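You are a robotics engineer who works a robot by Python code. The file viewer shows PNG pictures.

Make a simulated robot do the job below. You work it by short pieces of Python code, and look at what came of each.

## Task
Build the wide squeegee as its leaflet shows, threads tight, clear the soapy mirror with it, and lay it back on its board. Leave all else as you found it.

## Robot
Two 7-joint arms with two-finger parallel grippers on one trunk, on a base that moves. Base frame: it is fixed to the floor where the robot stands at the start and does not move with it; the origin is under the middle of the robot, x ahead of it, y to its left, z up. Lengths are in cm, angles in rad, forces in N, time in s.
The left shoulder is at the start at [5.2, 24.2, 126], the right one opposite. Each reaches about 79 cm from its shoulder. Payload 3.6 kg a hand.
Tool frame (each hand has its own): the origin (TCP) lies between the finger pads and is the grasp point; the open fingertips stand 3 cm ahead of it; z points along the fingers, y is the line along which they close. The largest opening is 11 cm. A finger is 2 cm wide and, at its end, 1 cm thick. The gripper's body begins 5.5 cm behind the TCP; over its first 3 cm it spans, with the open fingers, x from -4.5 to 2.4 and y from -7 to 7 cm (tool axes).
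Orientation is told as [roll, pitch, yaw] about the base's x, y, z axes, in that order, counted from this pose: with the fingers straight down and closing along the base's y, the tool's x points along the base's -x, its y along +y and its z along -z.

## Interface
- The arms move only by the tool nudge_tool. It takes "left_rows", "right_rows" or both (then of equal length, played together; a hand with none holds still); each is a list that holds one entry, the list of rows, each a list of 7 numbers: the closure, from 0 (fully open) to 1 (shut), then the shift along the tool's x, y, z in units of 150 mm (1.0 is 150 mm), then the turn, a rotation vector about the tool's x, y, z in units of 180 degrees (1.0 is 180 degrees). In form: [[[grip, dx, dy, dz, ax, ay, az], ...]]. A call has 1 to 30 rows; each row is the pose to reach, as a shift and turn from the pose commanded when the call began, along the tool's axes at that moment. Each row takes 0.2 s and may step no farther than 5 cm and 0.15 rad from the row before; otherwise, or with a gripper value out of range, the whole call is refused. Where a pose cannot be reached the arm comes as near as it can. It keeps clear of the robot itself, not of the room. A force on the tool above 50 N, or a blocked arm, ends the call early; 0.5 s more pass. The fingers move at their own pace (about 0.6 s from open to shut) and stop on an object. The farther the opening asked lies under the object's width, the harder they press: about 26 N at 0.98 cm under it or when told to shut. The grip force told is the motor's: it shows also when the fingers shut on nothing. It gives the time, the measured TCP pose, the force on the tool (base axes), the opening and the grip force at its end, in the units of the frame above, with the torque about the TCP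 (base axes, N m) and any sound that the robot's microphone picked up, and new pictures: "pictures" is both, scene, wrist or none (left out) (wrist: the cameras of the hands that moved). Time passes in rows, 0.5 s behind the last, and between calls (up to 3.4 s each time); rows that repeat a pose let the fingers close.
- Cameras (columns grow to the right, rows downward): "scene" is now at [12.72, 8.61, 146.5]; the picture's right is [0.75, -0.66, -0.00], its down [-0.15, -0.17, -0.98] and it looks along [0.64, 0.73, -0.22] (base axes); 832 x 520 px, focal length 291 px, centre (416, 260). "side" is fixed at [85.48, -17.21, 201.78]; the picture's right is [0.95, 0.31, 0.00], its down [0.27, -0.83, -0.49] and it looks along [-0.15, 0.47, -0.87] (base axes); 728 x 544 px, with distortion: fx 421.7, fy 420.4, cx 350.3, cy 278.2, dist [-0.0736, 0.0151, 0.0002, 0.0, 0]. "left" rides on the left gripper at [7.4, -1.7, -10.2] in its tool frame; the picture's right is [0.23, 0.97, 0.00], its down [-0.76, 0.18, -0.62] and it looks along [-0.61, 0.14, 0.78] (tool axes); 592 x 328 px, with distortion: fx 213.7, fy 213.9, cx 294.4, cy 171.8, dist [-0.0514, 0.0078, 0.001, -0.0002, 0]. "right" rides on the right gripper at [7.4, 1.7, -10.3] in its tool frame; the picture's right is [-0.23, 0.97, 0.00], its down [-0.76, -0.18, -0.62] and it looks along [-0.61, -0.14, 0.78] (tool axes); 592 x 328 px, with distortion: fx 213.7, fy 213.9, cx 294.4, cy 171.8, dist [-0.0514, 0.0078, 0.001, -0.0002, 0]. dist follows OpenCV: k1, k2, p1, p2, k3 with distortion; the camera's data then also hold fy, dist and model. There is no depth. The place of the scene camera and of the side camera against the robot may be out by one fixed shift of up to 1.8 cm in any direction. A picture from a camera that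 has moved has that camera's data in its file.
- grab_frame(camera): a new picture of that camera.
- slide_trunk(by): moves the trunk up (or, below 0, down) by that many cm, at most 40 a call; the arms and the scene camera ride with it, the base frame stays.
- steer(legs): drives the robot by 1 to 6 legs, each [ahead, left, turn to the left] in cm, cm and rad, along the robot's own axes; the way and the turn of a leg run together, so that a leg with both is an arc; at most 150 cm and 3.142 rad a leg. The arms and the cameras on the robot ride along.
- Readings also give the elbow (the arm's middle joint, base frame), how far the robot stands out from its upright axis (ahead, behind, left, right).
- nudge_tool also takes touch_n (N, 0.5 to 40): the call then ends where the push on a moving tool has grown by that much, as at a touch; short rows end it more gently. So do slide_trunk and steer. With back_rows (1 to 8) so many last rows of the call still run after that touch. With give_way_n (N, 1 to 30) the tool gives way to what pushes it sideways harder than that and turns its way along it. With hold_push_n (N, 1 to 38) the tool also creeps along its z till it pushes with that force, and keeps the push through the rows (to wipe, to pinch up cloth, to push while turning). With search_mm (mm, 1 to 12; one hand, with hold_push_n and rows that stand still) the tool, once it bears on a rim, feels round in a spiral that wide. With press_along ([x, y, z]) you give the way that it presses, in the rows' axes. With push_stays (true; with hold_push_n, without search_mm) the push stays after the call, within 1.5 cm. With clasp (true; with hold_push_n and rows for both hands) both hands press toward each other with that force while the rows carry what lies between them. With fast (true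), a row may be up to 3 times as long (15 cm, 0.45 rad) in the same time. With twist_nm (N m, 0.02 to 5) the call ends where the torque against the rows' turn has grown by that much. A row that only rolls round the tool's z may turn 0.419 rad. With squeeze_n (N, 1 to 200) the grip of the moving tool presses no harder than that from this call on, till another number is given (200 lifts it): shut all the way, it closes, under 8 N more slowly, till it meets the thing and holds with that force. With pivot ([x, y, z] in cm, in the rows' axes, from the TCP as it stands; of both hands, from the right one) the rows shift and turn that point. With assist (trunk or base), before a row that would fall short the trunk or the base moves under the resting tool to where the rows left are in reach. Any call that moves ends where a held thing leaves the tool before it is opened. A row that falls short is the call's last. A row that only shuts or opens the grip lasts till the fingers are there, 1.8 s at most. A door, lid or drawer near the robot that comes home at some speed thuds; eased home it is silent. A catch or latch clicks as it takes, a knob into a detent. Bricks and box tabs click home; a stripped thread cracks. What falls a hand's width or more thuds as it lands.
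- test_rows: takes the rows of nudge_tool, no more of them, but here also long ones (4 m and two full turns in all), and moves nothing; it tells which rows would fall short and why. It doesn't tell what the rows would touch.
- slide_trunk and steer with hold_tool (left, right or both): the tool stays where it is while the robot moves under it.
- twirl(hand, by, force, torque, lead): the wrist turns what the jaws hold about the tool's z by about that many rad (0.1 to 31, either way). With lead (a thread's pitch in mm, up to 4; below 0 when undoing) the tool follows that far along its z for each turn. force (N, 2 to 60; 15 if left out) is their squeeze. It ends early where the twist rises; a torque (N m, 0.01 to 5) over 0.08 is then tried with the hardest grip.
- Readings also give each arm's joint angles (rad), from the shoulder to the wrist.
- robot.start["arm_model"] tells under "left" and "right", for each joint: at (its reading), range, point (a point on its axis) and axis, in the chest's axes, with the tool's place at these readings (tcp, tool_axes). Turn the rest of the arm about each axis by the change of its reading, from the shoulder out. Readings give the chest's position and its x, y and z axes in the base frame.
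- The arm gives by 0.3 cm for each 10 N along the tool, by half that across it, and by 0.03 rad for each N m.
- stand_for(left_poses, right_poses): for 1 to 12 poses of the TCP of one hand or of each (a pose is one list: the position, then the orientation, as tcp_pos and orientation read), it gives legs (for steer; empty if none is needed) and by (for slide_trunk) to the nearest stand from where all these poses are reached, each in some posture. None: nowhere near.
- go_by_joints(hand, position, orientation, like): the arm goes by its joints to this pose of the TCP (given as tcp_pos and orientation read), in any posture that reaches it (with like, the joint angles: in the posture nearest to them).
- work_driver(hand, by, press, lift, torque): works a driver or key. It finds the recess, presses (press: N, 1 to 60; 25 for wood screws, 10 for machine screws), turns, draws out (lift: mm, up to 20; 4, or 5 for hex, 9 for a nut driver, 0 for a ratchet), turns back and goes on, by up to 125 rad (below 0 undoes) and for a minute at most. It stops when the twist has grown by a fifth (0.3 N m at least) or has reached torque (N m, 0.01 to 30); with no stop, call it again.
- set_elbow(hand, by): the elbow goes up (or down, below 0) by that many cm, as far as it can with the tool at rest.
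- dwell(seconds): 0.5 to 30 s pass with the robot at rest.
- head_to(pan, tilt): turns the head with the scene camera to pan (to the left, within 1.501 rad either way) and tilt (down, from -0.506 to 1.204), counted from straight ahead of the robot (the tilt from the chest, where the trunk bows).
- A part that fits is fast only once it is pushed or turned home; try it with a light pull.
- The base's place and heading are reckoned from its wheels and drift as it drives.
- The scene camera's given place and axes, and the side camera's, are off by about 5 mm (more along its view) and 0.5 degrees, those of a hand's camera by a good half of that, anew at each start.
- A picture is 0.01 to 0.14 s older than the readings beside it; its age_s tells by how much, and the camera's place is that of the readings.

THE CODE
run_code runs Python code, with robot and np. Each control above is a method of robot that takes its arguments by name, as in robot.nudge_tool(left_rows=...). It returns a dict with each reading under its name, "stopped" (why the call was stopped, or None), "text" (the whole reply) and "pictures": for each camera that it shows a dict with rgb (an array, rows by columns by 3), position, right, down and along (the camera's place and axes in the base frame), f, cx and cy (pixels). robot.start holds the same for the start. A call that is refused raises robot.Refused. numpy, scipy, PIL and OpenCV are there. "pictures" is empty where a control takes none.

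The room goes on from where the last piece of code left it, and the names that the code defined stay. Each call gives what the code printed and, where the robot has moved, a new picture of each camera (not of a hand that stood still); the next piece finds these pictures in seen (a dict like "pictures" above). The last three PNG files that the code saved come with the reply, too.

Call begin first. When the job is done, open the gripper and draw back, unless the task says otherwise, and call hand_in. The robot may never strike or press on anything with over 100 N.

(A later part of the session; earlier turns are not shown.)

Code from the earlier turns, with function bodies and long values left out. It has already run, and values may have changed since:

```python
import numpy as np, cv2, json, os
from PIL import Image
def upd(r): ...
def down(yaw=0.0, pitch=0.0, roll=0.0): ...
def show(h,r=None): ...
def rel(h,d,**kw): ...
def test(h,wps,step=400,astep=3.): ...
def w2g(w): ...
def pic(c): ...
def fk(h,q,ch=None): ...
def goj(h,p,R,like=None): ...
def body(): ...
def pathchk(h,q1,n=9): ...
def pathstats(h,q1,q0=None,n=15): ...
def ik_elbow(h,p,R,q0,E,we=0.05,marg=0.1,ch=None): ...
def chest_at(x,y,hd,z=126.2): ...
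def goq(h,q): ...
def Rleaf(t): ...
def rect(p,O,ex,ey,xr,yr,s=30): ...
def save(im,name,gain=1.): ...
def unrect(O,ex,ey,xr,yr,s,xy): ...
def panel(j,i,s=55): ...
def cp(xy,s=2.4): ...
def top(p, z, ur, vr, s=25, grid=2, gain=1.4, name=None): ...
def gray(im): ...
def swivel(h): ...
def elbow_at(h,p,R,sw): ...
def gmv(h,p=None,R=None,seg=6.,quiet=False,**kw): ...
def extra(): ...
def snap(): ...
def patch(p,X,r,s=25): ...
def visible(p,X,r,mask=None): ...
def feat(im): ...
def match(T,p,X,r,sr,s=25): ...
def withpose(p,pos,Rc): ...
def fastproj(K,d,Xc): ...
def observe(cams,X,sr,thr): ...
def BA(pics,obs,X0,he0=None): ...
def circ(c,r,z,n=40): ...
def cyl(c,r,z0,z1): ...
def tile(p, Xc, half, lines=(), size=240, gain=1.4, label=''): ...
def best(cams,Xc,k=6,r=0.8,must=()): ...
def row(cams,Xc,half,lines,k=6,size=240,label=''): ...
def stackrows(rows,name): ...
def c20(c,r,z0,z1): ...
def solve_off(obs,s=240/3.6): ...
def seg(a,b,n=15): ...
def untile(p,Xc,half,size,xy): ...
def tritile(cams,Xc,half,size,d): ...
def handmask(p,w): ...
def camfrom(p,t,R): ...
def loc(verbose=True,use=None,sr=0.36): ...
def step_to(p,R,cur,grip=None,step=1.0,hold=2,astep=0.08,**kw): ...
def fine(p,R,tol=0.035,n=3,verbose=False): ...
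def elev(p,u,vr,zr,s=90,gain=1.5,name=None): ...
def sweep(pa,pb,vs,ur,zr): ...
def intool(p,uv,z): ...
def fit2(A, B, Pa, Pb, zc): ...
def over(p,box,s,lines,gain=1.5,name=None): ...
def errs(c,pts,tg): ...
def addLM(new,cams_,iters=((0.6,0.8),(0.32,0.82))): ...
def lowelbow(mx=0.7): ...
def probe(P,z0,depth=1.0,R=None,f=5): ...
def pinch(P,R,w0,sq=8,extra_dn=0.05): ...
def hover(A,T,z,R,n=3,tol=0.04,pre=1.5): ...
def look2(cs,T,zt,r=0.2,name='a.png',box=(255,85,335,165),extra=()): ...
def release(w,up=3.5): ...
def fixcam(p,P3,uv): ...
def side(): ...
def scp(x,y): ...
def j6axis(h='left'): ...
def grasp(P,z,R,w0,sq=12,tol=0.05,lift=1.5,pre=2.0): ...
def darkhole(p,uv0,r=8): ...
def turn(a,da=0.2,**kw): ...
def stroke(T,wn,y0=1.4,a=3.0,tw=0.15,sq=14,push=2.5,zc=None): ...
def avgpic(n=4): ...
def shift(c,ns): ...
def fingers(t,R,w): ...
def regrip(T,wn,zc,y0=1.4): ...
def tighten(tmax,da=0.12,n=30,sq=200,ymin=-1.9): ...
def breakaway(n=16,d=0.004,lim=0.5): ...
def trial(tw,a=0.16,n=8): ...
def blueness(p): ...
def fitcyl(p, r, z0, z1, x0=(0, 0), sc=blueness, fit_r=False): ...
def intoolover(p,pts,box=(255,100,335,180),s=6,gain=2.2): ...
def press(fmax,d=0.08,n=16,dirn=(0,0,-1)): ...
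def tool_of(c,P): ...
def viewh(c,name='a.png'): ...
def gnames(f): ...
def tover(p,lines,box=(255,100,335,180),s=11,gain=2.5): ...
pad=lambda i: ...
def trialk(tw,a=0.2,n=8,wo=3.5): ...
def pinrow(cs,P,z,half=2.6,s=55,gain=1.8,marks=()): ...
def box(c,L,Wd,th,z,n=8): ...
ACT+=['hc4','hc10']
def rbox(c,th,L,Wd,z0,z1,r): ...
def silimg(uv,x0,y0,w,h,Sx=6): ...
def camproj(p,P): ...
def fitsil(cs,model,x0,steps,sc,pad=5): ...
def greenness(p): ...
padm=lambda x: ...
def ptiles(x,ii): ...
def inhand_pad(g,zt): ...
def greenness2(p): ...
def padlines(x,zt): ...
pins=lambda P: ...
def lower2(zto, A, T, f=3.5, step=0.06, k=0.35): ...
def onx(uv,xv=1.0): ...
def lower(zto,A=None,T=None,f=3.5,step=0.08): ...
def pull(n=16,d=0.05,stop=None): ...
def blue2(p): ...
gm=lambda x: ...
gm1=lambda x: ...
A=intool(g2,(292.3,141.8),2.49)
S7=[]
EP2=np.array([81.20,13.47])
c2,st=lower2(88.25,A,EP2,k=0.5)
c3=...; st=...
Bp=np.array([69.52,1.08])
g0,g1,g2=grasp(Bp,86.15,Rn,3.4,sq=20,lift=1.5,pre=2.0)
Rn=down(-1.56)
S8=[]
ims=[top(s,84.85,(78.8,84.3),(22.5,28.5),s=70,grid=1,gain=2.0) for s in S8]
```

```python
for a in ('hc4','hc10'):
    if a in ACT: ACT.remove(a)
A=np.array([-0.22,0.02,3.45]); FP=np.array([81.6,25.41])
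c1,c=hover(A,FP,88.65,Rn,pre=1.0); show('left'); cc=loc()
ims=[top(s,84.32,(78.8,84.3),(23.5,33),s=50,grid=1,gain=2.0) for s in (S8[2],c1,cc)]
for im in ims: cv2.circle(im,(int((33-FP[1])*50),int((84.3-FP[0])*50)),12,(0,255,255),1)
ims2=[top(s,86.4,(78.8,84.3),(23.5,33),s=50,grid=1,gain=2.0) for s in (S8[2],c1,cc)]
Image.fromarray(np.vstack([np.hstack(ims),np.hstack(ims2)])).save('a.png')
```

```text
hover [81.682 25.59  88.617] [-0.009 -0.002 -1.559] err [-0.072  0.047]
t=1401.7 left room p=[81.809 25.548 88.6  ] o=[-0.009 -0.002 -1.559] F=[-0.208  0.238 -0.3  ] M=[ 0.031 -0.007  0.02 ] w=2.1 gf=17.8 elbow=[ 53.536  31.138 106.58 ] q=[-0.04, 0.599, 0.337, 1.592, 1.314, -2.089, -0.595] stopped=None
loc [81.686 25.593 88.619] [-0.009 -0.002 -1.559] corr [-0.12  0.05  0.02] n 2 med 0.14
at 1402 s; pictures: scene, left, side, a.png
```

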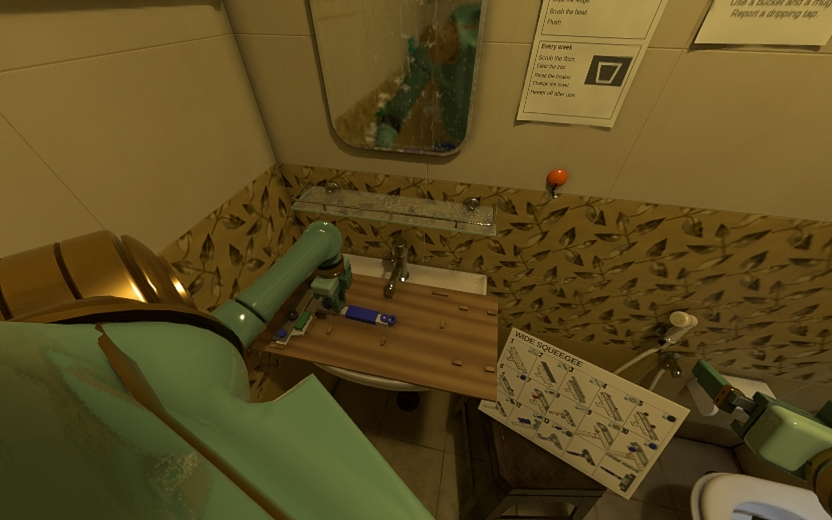

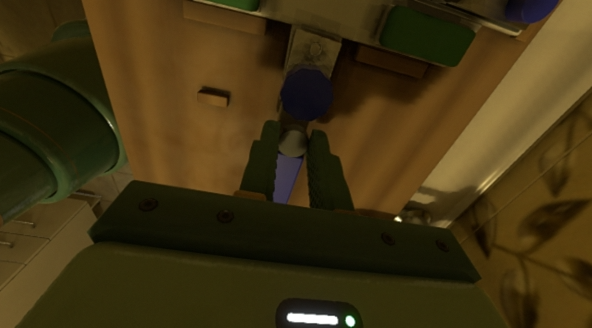

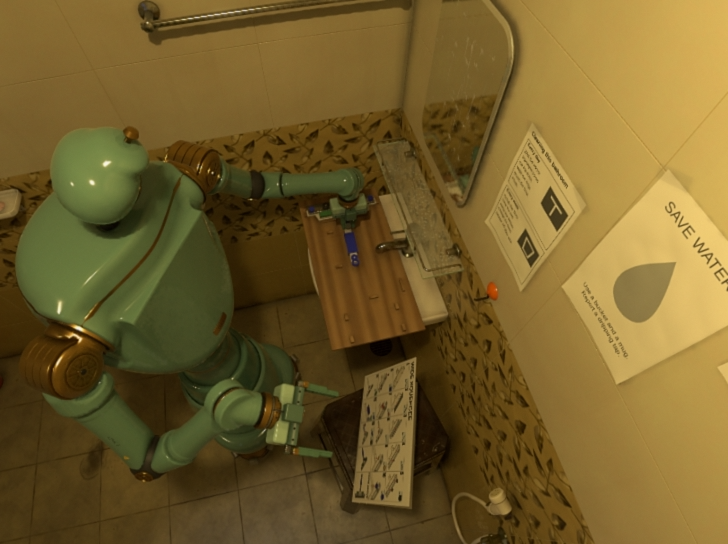

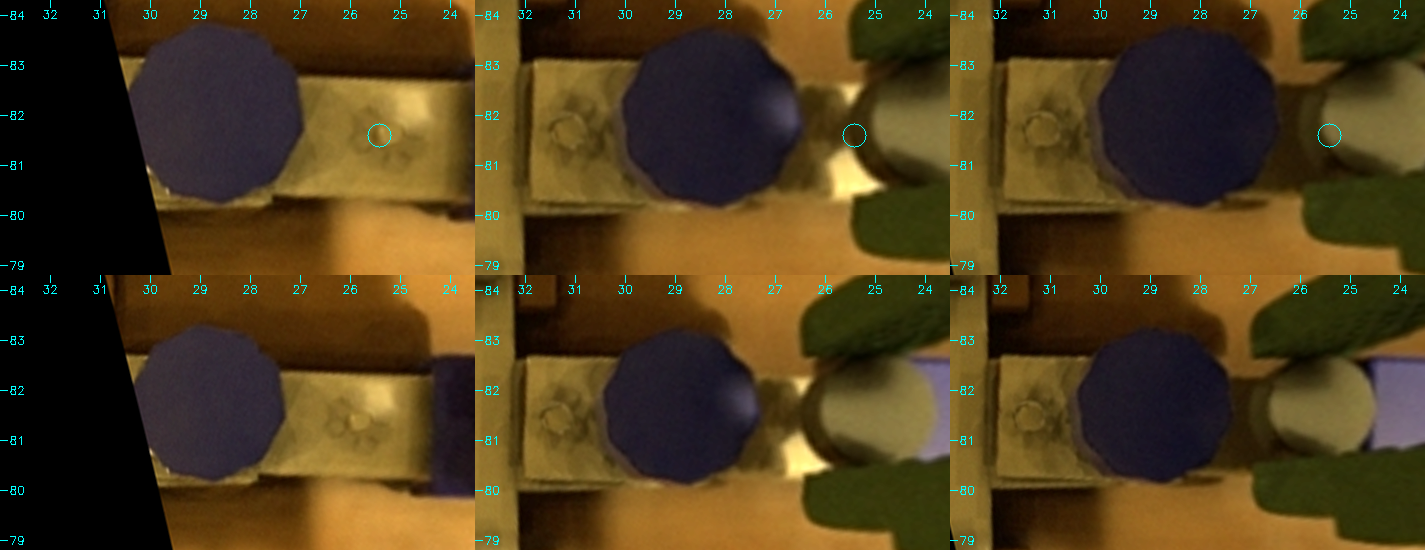

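```python
FP=np.array([81.54,25.43])
c2,st=lower2(88.42,A,FP,k=0.45)
if not st: c3,st=lower2(87.6,A,FP,f=4,k=0.3)
```

```text
lower [81.593 25.561 88.389] F [0.03  0.446 0.6  ]  [0.003 0.073] 
   err [-0.046  0.096]
lower [81.541 25.612 87.711] F [-0.339 -0.381  0.3  ]  [ 0.033 -0.012] 
   err [0.006 0.045]
at 1406 s; pictures: scene, left, side
```

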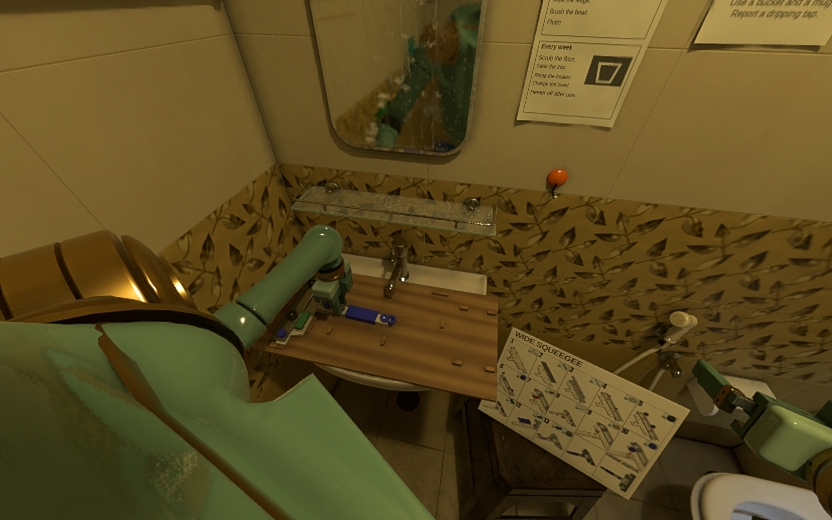

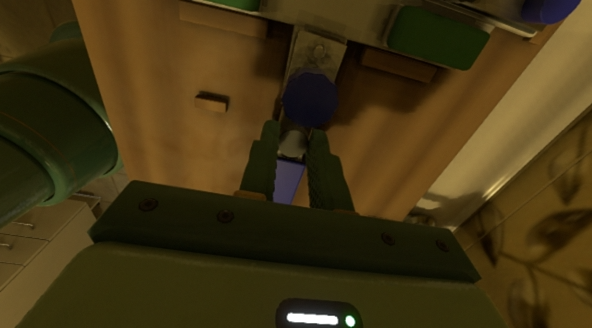

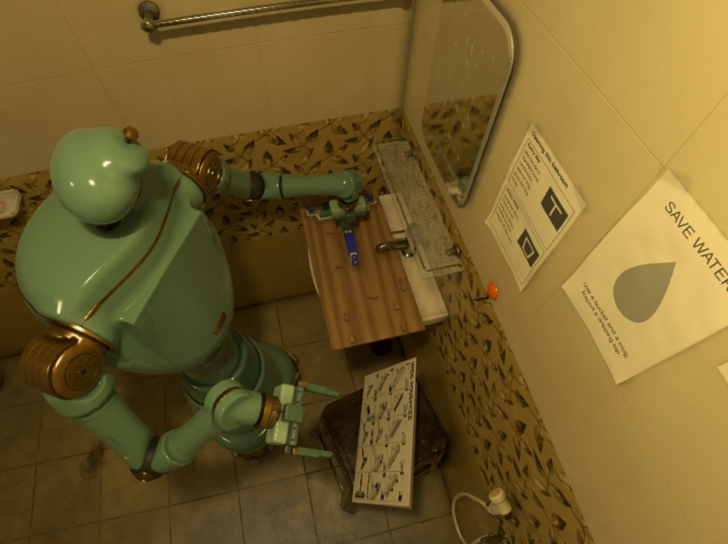

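```python
c=press(12,d=0.07,n=16); show('left')
Image.fromarray(tover(c,[circ((-0.22,0.02),1.08,2.6,37)],box=(262,102,324,168),s=13)).save('b.png')
```

```text
0 heard: snap
[(87.68, 2.8), (87.68, 2.2), (87.68, 6.1), (87.66, 6.4), (87.66, 7.7), (87.66, 8.2), (87.66, 10.4), (87.69, 13.3)]
t=1411.6 left room p=[81.633 25.663 87.69 ] o=[-0.007 -0.005 -1.557] F=[-5.051 -2.488 13.3  ] M=[-0.065  0.166  0.01 ] w=2.1 gf=17.9 elbow=[ 53.445  31.121 106.54 ] q=[-0.04, 0.592, 0.332, 1.56, 1.283, -2.04, -0.637] stopped=None
at 1412 s; pictures: scene, side, b.png
```

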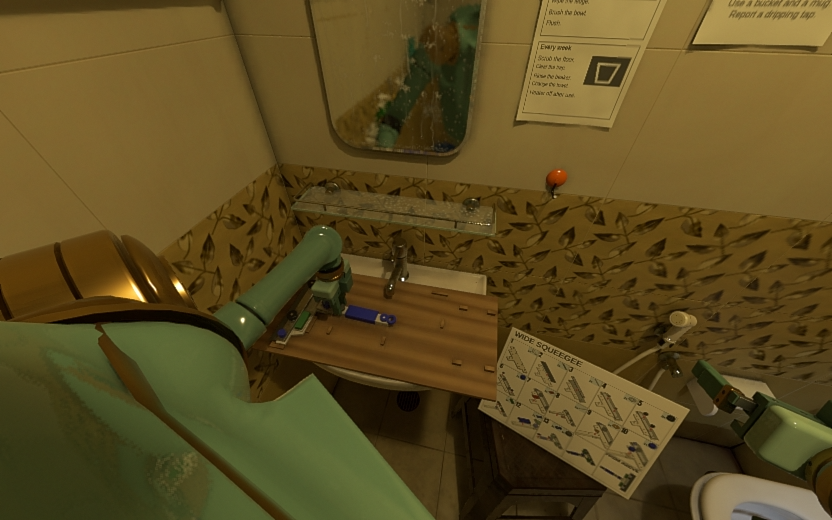

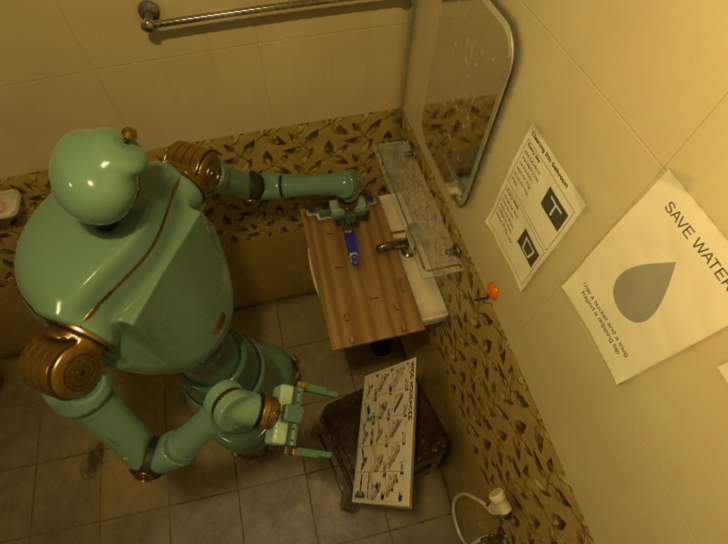

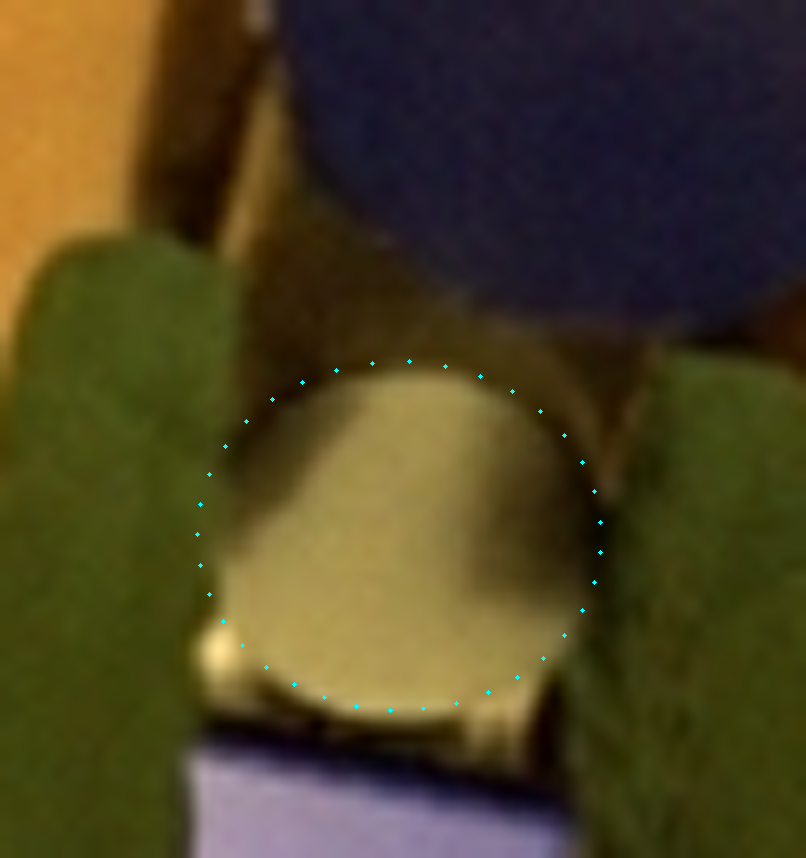

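```python
rel('left',(0,0,0.4),quiet=True); show('left')
release(3.2,up=5)
gmv('left',(81.5,26,99),down(-1.55),grip=w2g(6),quiet=True); lowelbow(); a1=loc()
gmv('left',(85,26,97),down(0.0,-0.0),quiet=True); lowelbow(); a2=loc()
gmv('left',(74,24,96),down(0.0,-0.7),quiet=True); lowelbow(); a3=loc()
Image.fromarray(np.hstack([top(a,84.3,(67,96),(8,42),s=20,grid=2,gain=1.7) for a in (a1,a2)])).save('a.png')
r=upd(robot.head_to(pan=0.62,tilt=0.0)); m1=pic('scene')
Image.fromarray(cv2.resize(np.clip(m1['rgb']*1.5,0,255).astype(np.uint8),None,fx=1.8,fy=1.8,interpolation=cv2.INTER_CUBIC)).save('b.png')
print(m1['position'],m1['along']); print(body())
```

```text
t=1412.1 left room p=[81.646 25.666 87.69 ] o=[-0.01  -0.007 -1.56 ] F=[-3.283 -4.219  3.7  ] M=[-0.066  0.085 -0.01 ] w=2.1 gf=17.7 elbow=[ 53.576  31.068 106.49 ] q=[-0.042, 0.592, 0.332, 1.566, 1.288, -2.046, -0.63] stopped=None
loc [81.329 25.959 99.131] [ 0.003 -0.008 -1.548] corr [-0.17 -0.03  0.03] n 3 med 0.45
loc (reading only) [84.987 25.83  97.04 ] [ 0.005  0.001 -0.006]
loc (reading only) [74.067 24.045 95.85 ] [ 0.008 -0.698 -0.001]
[ 42.84   -4.169 155.07 ] [0.995 0.101 0.   ]
base room [28.608 -3.792] hd -0.523 chest [ 30.536  -4.517 132.27 ] lean -0.0541 out [51.6, 28.2, 51.3, 40.2] trunk [-43.5, 32.8] None 
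None
at 1426 s; pictures: scene, left, side, a.png, b.png
```

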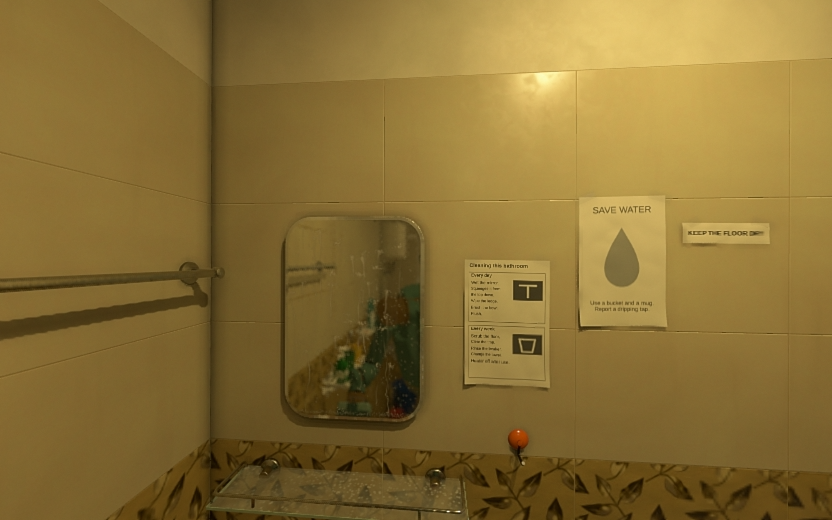

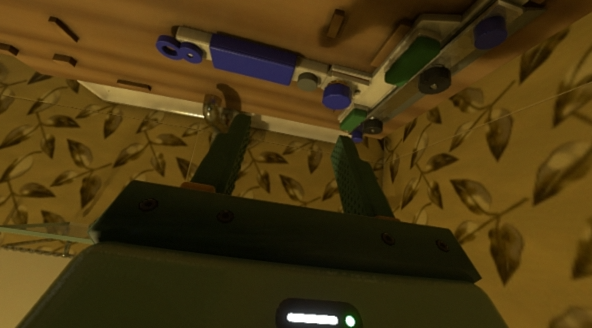

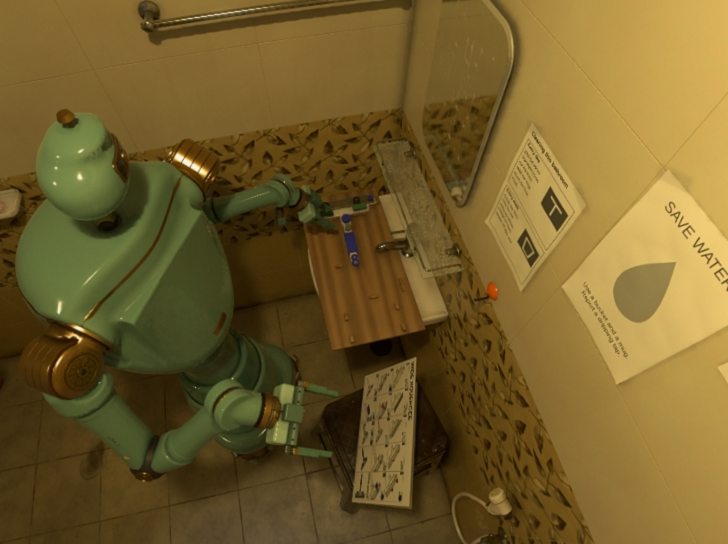

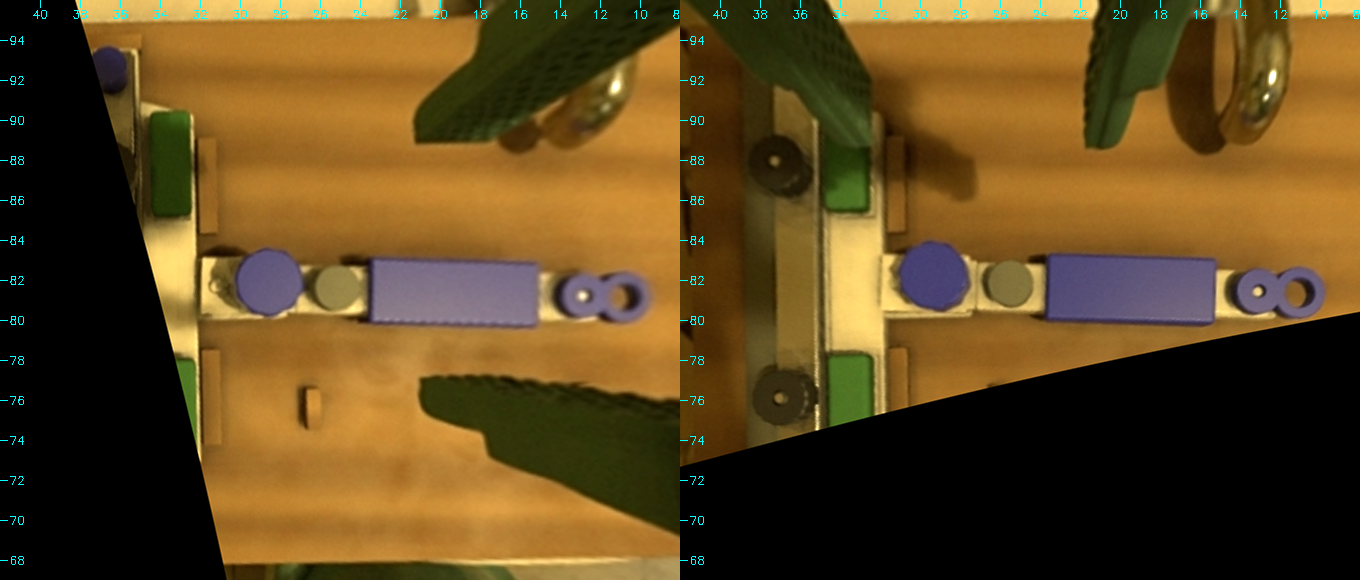

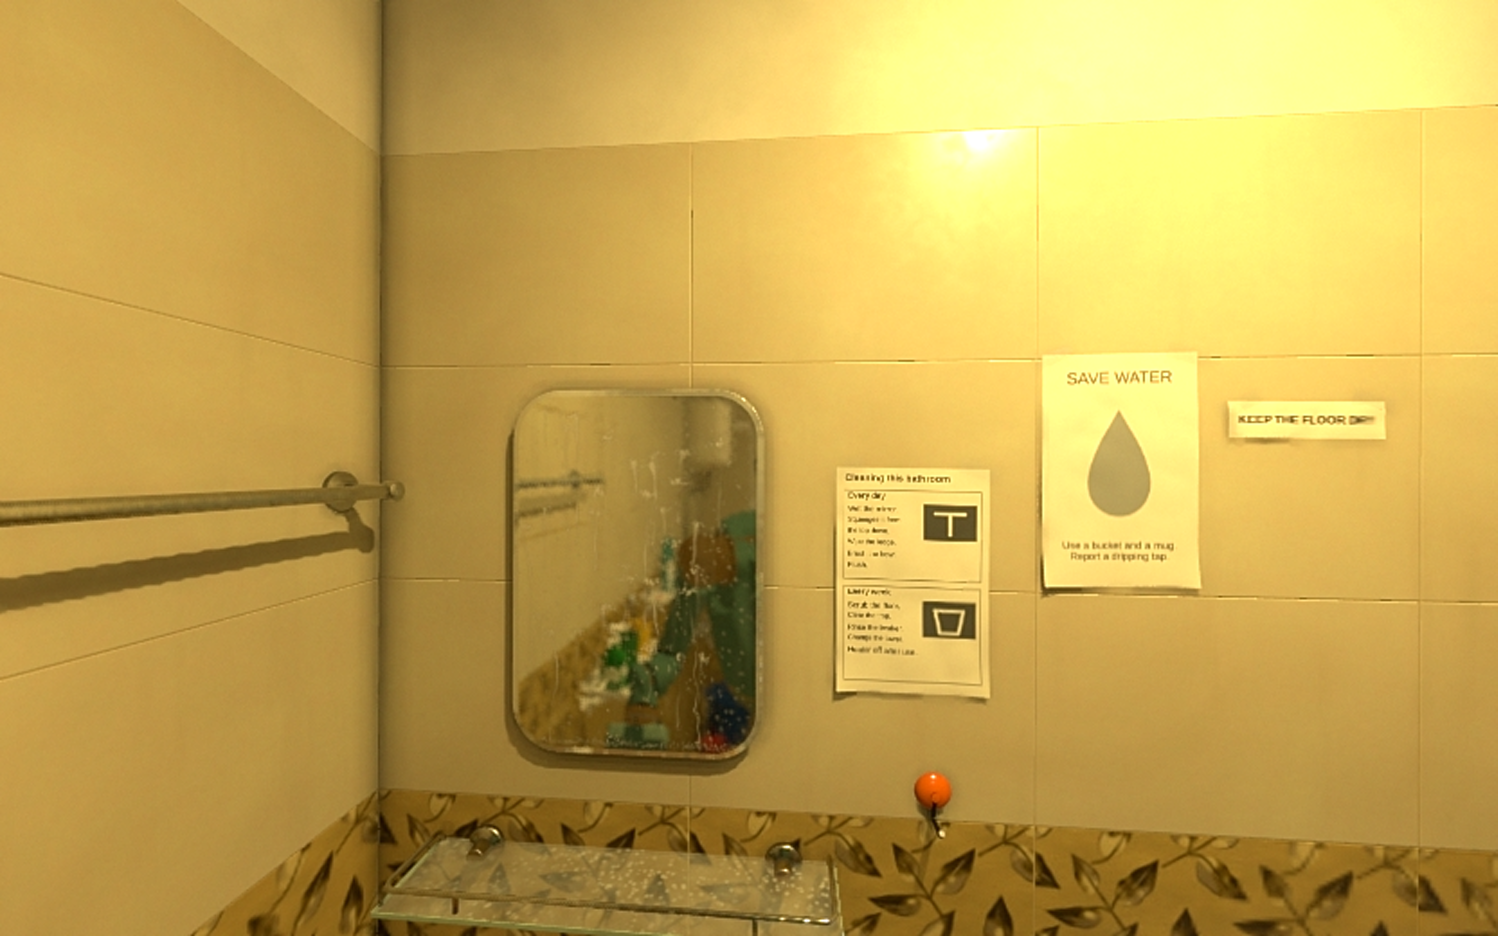

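```python
print(robot.start['arm_model']['left'].keys() if isinstance(robot.start['arm_model']['left'],dict) else type(robot.start['arm_model']['left']))
try:
    for j in robot.start['arm_model']['left']['joints']: print(j['range'],end=' ')
except Exception as e: print(robot.start['arm_model']['left'])
print(test('left',[(np.array([72,20,112.]),down(0,-1.0)),(np.array([78,18,135.]),down(0,-1.3))]))
```

```text
dict_keys(['at', 'range', 'point', 'axis', 'slides', 'tcp', 'tool_axes'])
{'at': [2.29458, 0.05323, 1.45543, 0.76219, -0.14975, 2.8599, 1.03027], 'range': [[-1.15192, 2.96706], [-0.40143, 2.56563], [-2.56563, 2.56563], [0.03491, 2.51327], [-2.86234, 2.86234], [-2.86234, 2.86234], [-3.00197, 3.00197]], 'point': [[1.93, 17.36, 0.02], [1.93, 24.16, 0.02], [8.93, 24.66, 6.22], [24.93, 28.71, 20.82], [30.93, 33.39, 26.78], [39.96, 47.56, 36.84], [40.45, 47.56, 31.37]], 'axis': [[0.0, -1.0, -0.0001], [-0.6626, -0.0001, 0.749], [-0.7479, -0.0532, -0.6617], [-0.6536, -0.1149, 0.7481], [-0.4611, -0.7233, -0.514], [-0.7127, -0.5482, 0.4377], [-0.0897, -0.0006, 0.996]], 'slides': [False, False, False, False, False, False, False], 'tcp': [41.66, 47.57, 17.92], 'tool_axes': [[-0.9856, -0.1439, -0.0889], [-0.1434, 0.9896, -0.0123], [0.0897, 0.0006, -0.996]]}
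left hand would fall short: row 1, 2 (row 1: joint 4 at its end (1 is at the shoulder); short by 11.0 cm and 0.209 rad; the last pose is in reach with the trunk moved by -15.0 cm; with assist the robot looks for a place from which the rows are in reach)
at 1426 s; pictures: scene, side
```

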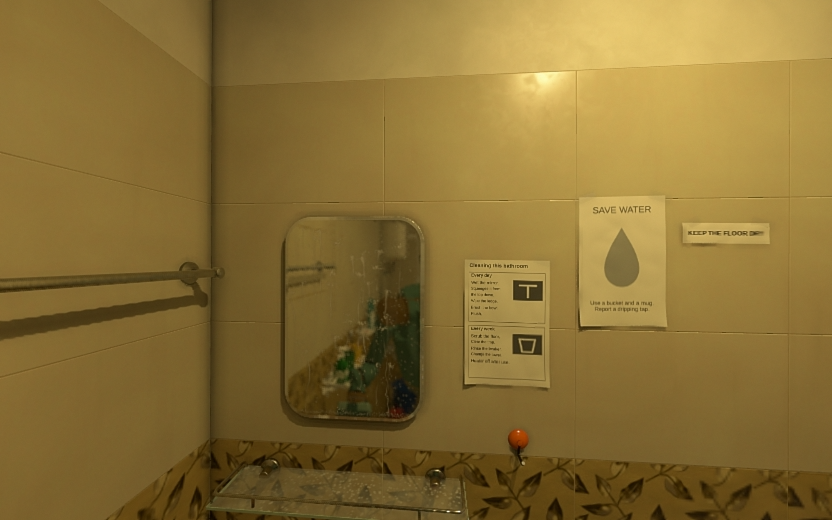

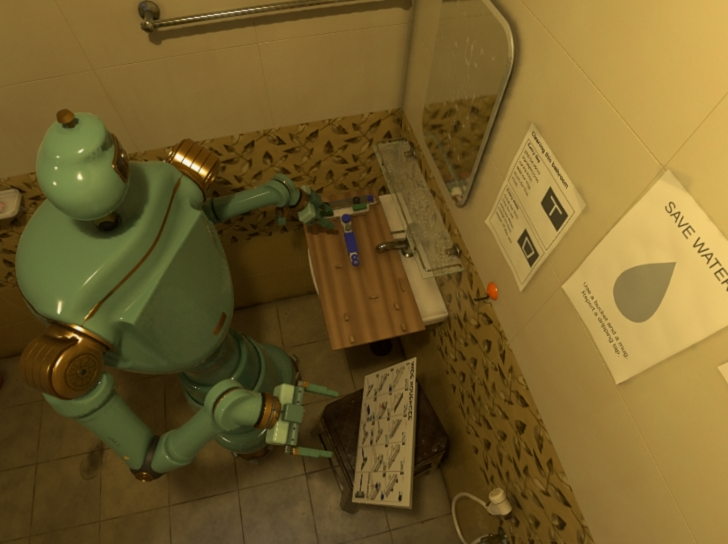

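```python
wps=[((80,22,101),down(0,-0.7)),((84,22,118),down(0,-0.9)),((88,22,132),down(0,-1.2))]
print(test('left',[(np.array(p,float),R) for p,R in wps]))
for p,R in wps: gmv('left',p,R,grip=0.0,step=2.5)
MS=[loc()]
for p,R in [((90,22,148),down(0,-1.2)),((90,22,163),down(0,-1.2)),((90,8,163),down(0.3,-1.2)),((90,6,148),down(0.3,-1.2)),((90,6,133),down(0.3,-1.2))]:
    print(test('left',[(np.array(p,float),R)])); gmv('left',p,R,step=2.5); MS.append(loc(False))
ims=[np.clip(s['rgb']*1.4,0,255).astype(np.uint8)[::-1,::-1] for s in MS]
Image.fromarray(np.vstack([np.hstack([ims[i],ims[5-i]]) for i in (2,1,0)])).save('a.png')
```

```text
every row is in reach
t=1427.1 left room p=[ 79.82   21.915 101.12 ] o=[-0.005 -0.698  0.006] F=[-0.655  0.268  0.1  ] M=[ 0.011 -0.041  0.   ] w=11.01 gf=0.1 elbow=[ 41.949  25.723 102.38 ] q=[-0.248, 0.197, 0.609, 2.323, 0.813, -1.747, 0.702] stopped=None
t=1428.8 left room p=[ 83.953  21.927 118.1  ] o=[ 0.004 -0.899 -0.003] F=[-0.036  0.137  0.   ] M=[ 0.022 -0.001  0.   ] w=11.01 gf=0.1 elbow=[ 54.937  27.732 105.39 ] q=[0.098, 0.478, 0.672, 2.452, 1.222, -2.288, 1.07] stopped=None
t=1430.5 left room p=[ 87.94   22.245 131.8  ] o=[-0.006 -1.21   0.005] F=[ 0.619 -0.131  0.5  ] M=[ 0.035 -0.02   0.04 ] w=11.01 gf=0.0 elbow=[ 63.025  29.055 111.32 ] q=[0.398, 0.696, 0.611, 2.384, 1.213, -2.224, 1.072] stopped=None
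loc (reading only) [ 87.94   22.245 131.8  ] [-0.006 -1.21   0.005]
every row is in reach
t=1432.4 left room p=[ 90.083  21.905 148.05 ] o=[-0.006 -1.193  0.009] F=[-0.28   0.512  0.4  ] M=[-0.027 -0.007 -0.01 ] w=11.01 gf=0.1 elbow=[ 69.3    33.851 128.64 ] q=[1.152, 1.143, 0.012, 2.018, 1.625, -2.414, 1.424] stopped=None
every row is in reach
t=1434.0 left room p=[ 89.945  21.928 163.2  ] o=[ 0.003 -1.196 -0.006] F=[-0.539  0.663  0.3  ] M=[ 0.04  -0.012  0.01 ] w=11.01 gf=0.1 elbow=[ 70.934  28.292 141.85 ] q=[2.025, 0.953, -0.559, 1.508, 1.676, -2.588, 1.353] stopped=None
every row is in reach
t=1435.7 left room p=[ 89.843   7.848 163.05 ] o=[ 0.006 -1.21   0.295] F=[-0.547 -0.143  0.2  ] M=[-0.004  0.014  0.01 ] w=11.01 gf=0.1 elbow=[ 69.064  22.746 149.2  ] q=[2.361, 0.738, -1.349, 1.433, 1.782, -2.611, 1.983] stopped=None
every row is in reach
t=1437.6 left room p=[ 89.931   6.139 147.76 ] o=[-0.008 -1.199  0.306] F=[ 0.078 -0.857  0.4  ] M=[ 0.029 -0.029  0.01 ] w=11.01 gf=0.1 elbow=[ 70.316  28.028 144.64 ] q=[2.265, 0.949, -1.606, 1.909, 1.82, -2.529, 2.367] stopped=None
every row is in reach
t=1439.2 left room p=[ 89.941   5.681 133.05 ] o=[-0.006 -1.201  0.304] F=[ 0.336 -1.008  0.3  ] M=[-0.007  0.027  0.   ] w=11.01 gf=0.0 elbow=[ 71.358  29.608 138.55 ] q=[2.014, 1.054, -1.751, 2.159, 1.557, -2.428, 2.602] stopped=None
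at 1439 s; pictures: scene, left, side, a.png
```

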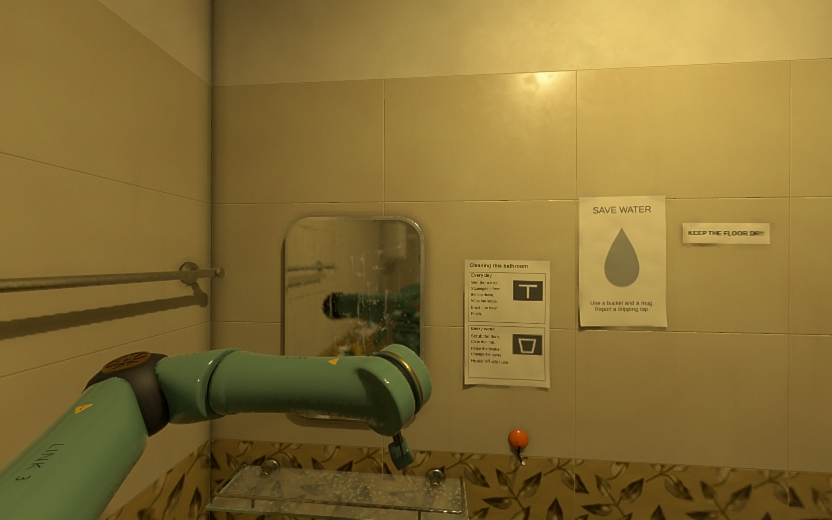

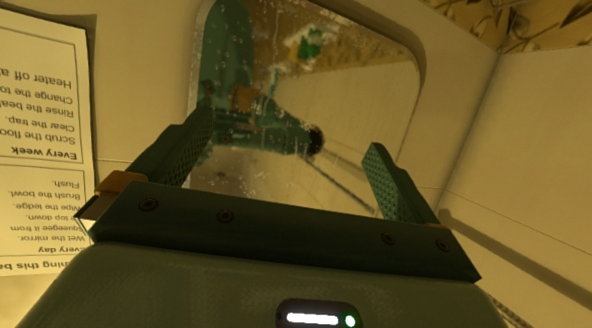

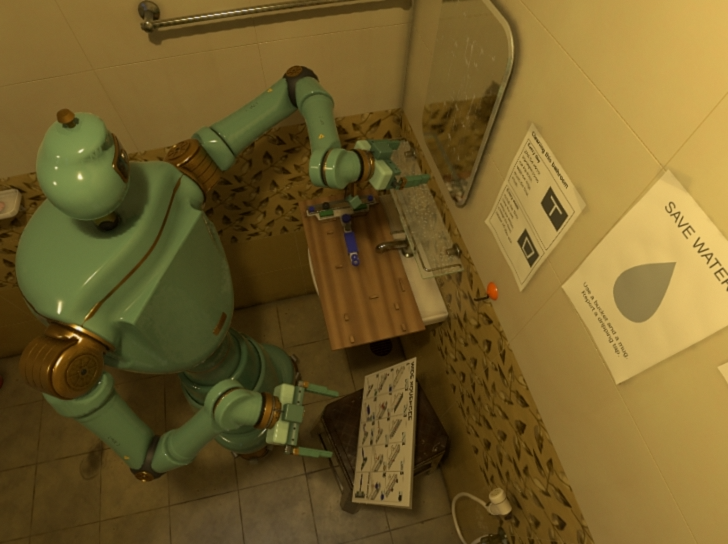

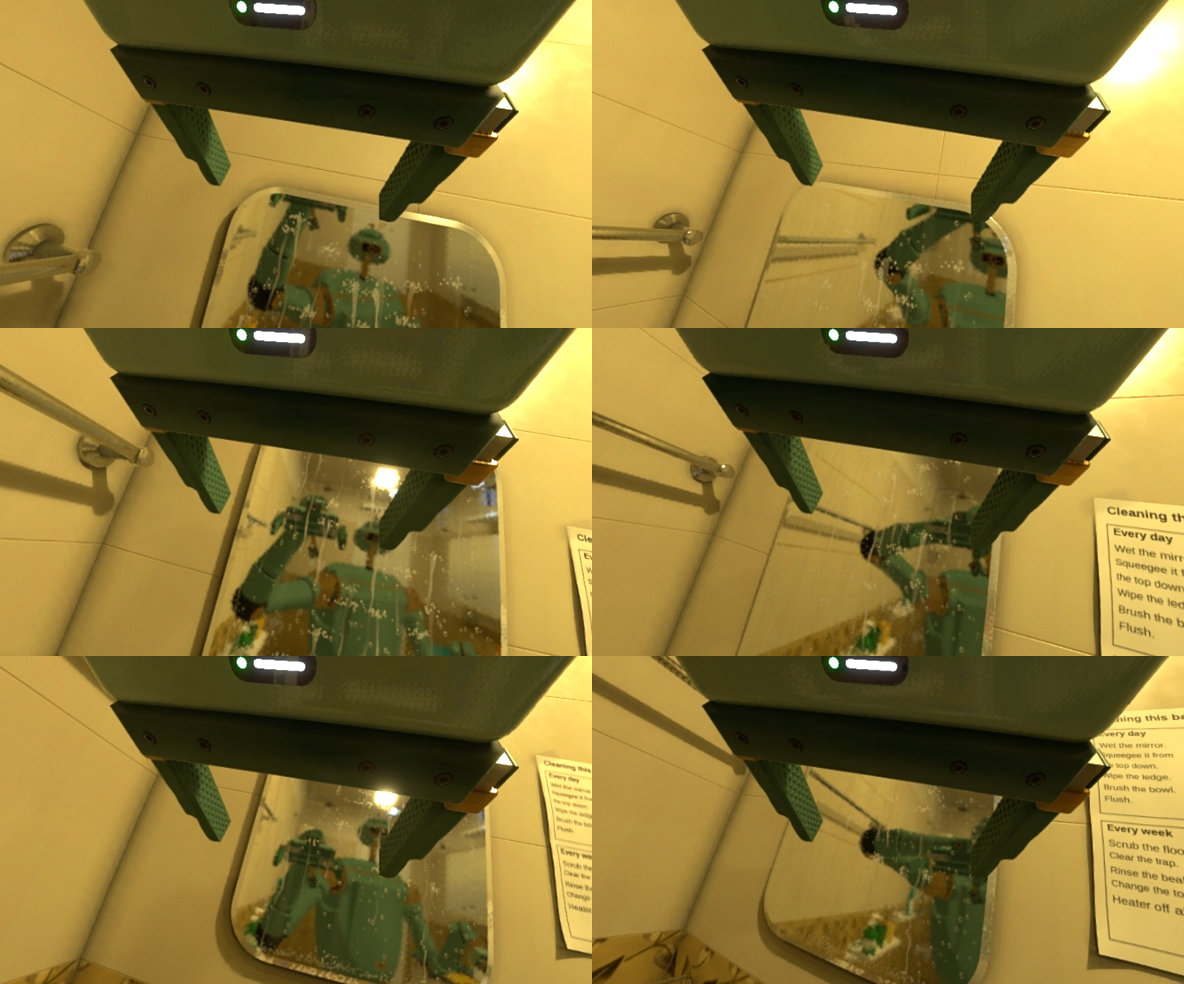

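```python
def mrect(p,u,vr=(-2,40),zr=(116,170),s=12,n=(1,0,0)):
    return rect(p,(u,0,0),(0,-1,0),(0,0,1),(-vr[1],-vr[0]),zr,s)
def mmask(p,u,vr,zr,s):
    q=dict(p); q['rgb']=np.repeat((np.asarray(handmask(p,p.get('w',11)))*255).astype(np.uint8)[...,None],3,2); return mrect(q,u,vr,zr,s)[...,0]>250
def drops(im):
    g=im.astype(float).min(2); return np.clip(g-cv2.medianBlur(g.astype(np.uint8),13),0,40)
for (i,j,vr,zr) in [(0,5,(8,26),(122,134)),(1,4,(8,26),(138,150)),(2,3,(8,26),(150,163))]:
    sc=[]
    for u in np.arange(102,109,0.25):
        a=drops(mrect(MS[i],u,vr,zr,10)); b=drops(mrect(MS[j],u,vr,zr,10)); m=mmask(MS[i],u,vr,zr,10)&mmask(MS[j],u,vr,zr,10)
        sc.append((round(float(np.corrcoef(a[m],b[m])[0,1]),2),float(u)))
    print(sorted(sc)[::-1][:4])
```

```text
[(0.09, 104.0), (0.08, 104.25), (0.05, 103.75), (0.04, 102.25)]
[(0.28, 104.0), (0.19, 103.75), (0.08, 104.25), (0.04, 103.0)]
[(0.37, 104.0), (0.31, 103.75), (0.11, 104.25), (0.1, 103.5)]
at 1439 s; pictures: none, as the robot has not moved
```

```python
def mview(p,u=103.95,vr=(-2,38),zr=(117,169),s=12,gain=1.6,grid=2):
    im=np.clip(mrect(p,u,vr,zr,s)*float(gain),0,255).astype(np.uint8)
    for v in np.arange(np.ceil(vr[0]/grid)*grid,vr[1],grid):
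        X=int(round((vr[1]-v)*s)); cv2.line(im,(X,0),(X,6),(0,255,255),1); cv2.putText(im,'%g'%v,(X-7,16),0,.33,(0,255,255),1)
    for z in np.arange(np.ceil(zr[0]/grid)*grid,zr[1],grid):
        Y=int(round((zr[1]-z)*s)); cv2.line(im,(0,Y),(6,Y),(0,255,255),1); cv2.putText(im,'%g'%z,(7,Y+4),0,.33,(0,255,255),1)
    return im
Image.fromarray(np.vstack([mview(MS[2],zr=(150,169),s=30),mview(MS[3],zr=(150,169),s=30)])).save('a.png')
Image.fromarray(np.vstack([mview(MS[0],zr=(117,137),s=30),mview(MS[5],zr=(117,137),s=30)])).save('b.png')
Image.fromarray(np.hstack([mview(MS[1],s=18),mview(m1,s=18)])).save('c.png')
```

```text
at 1439 s; pictures: a.png, b.png, c.png
```

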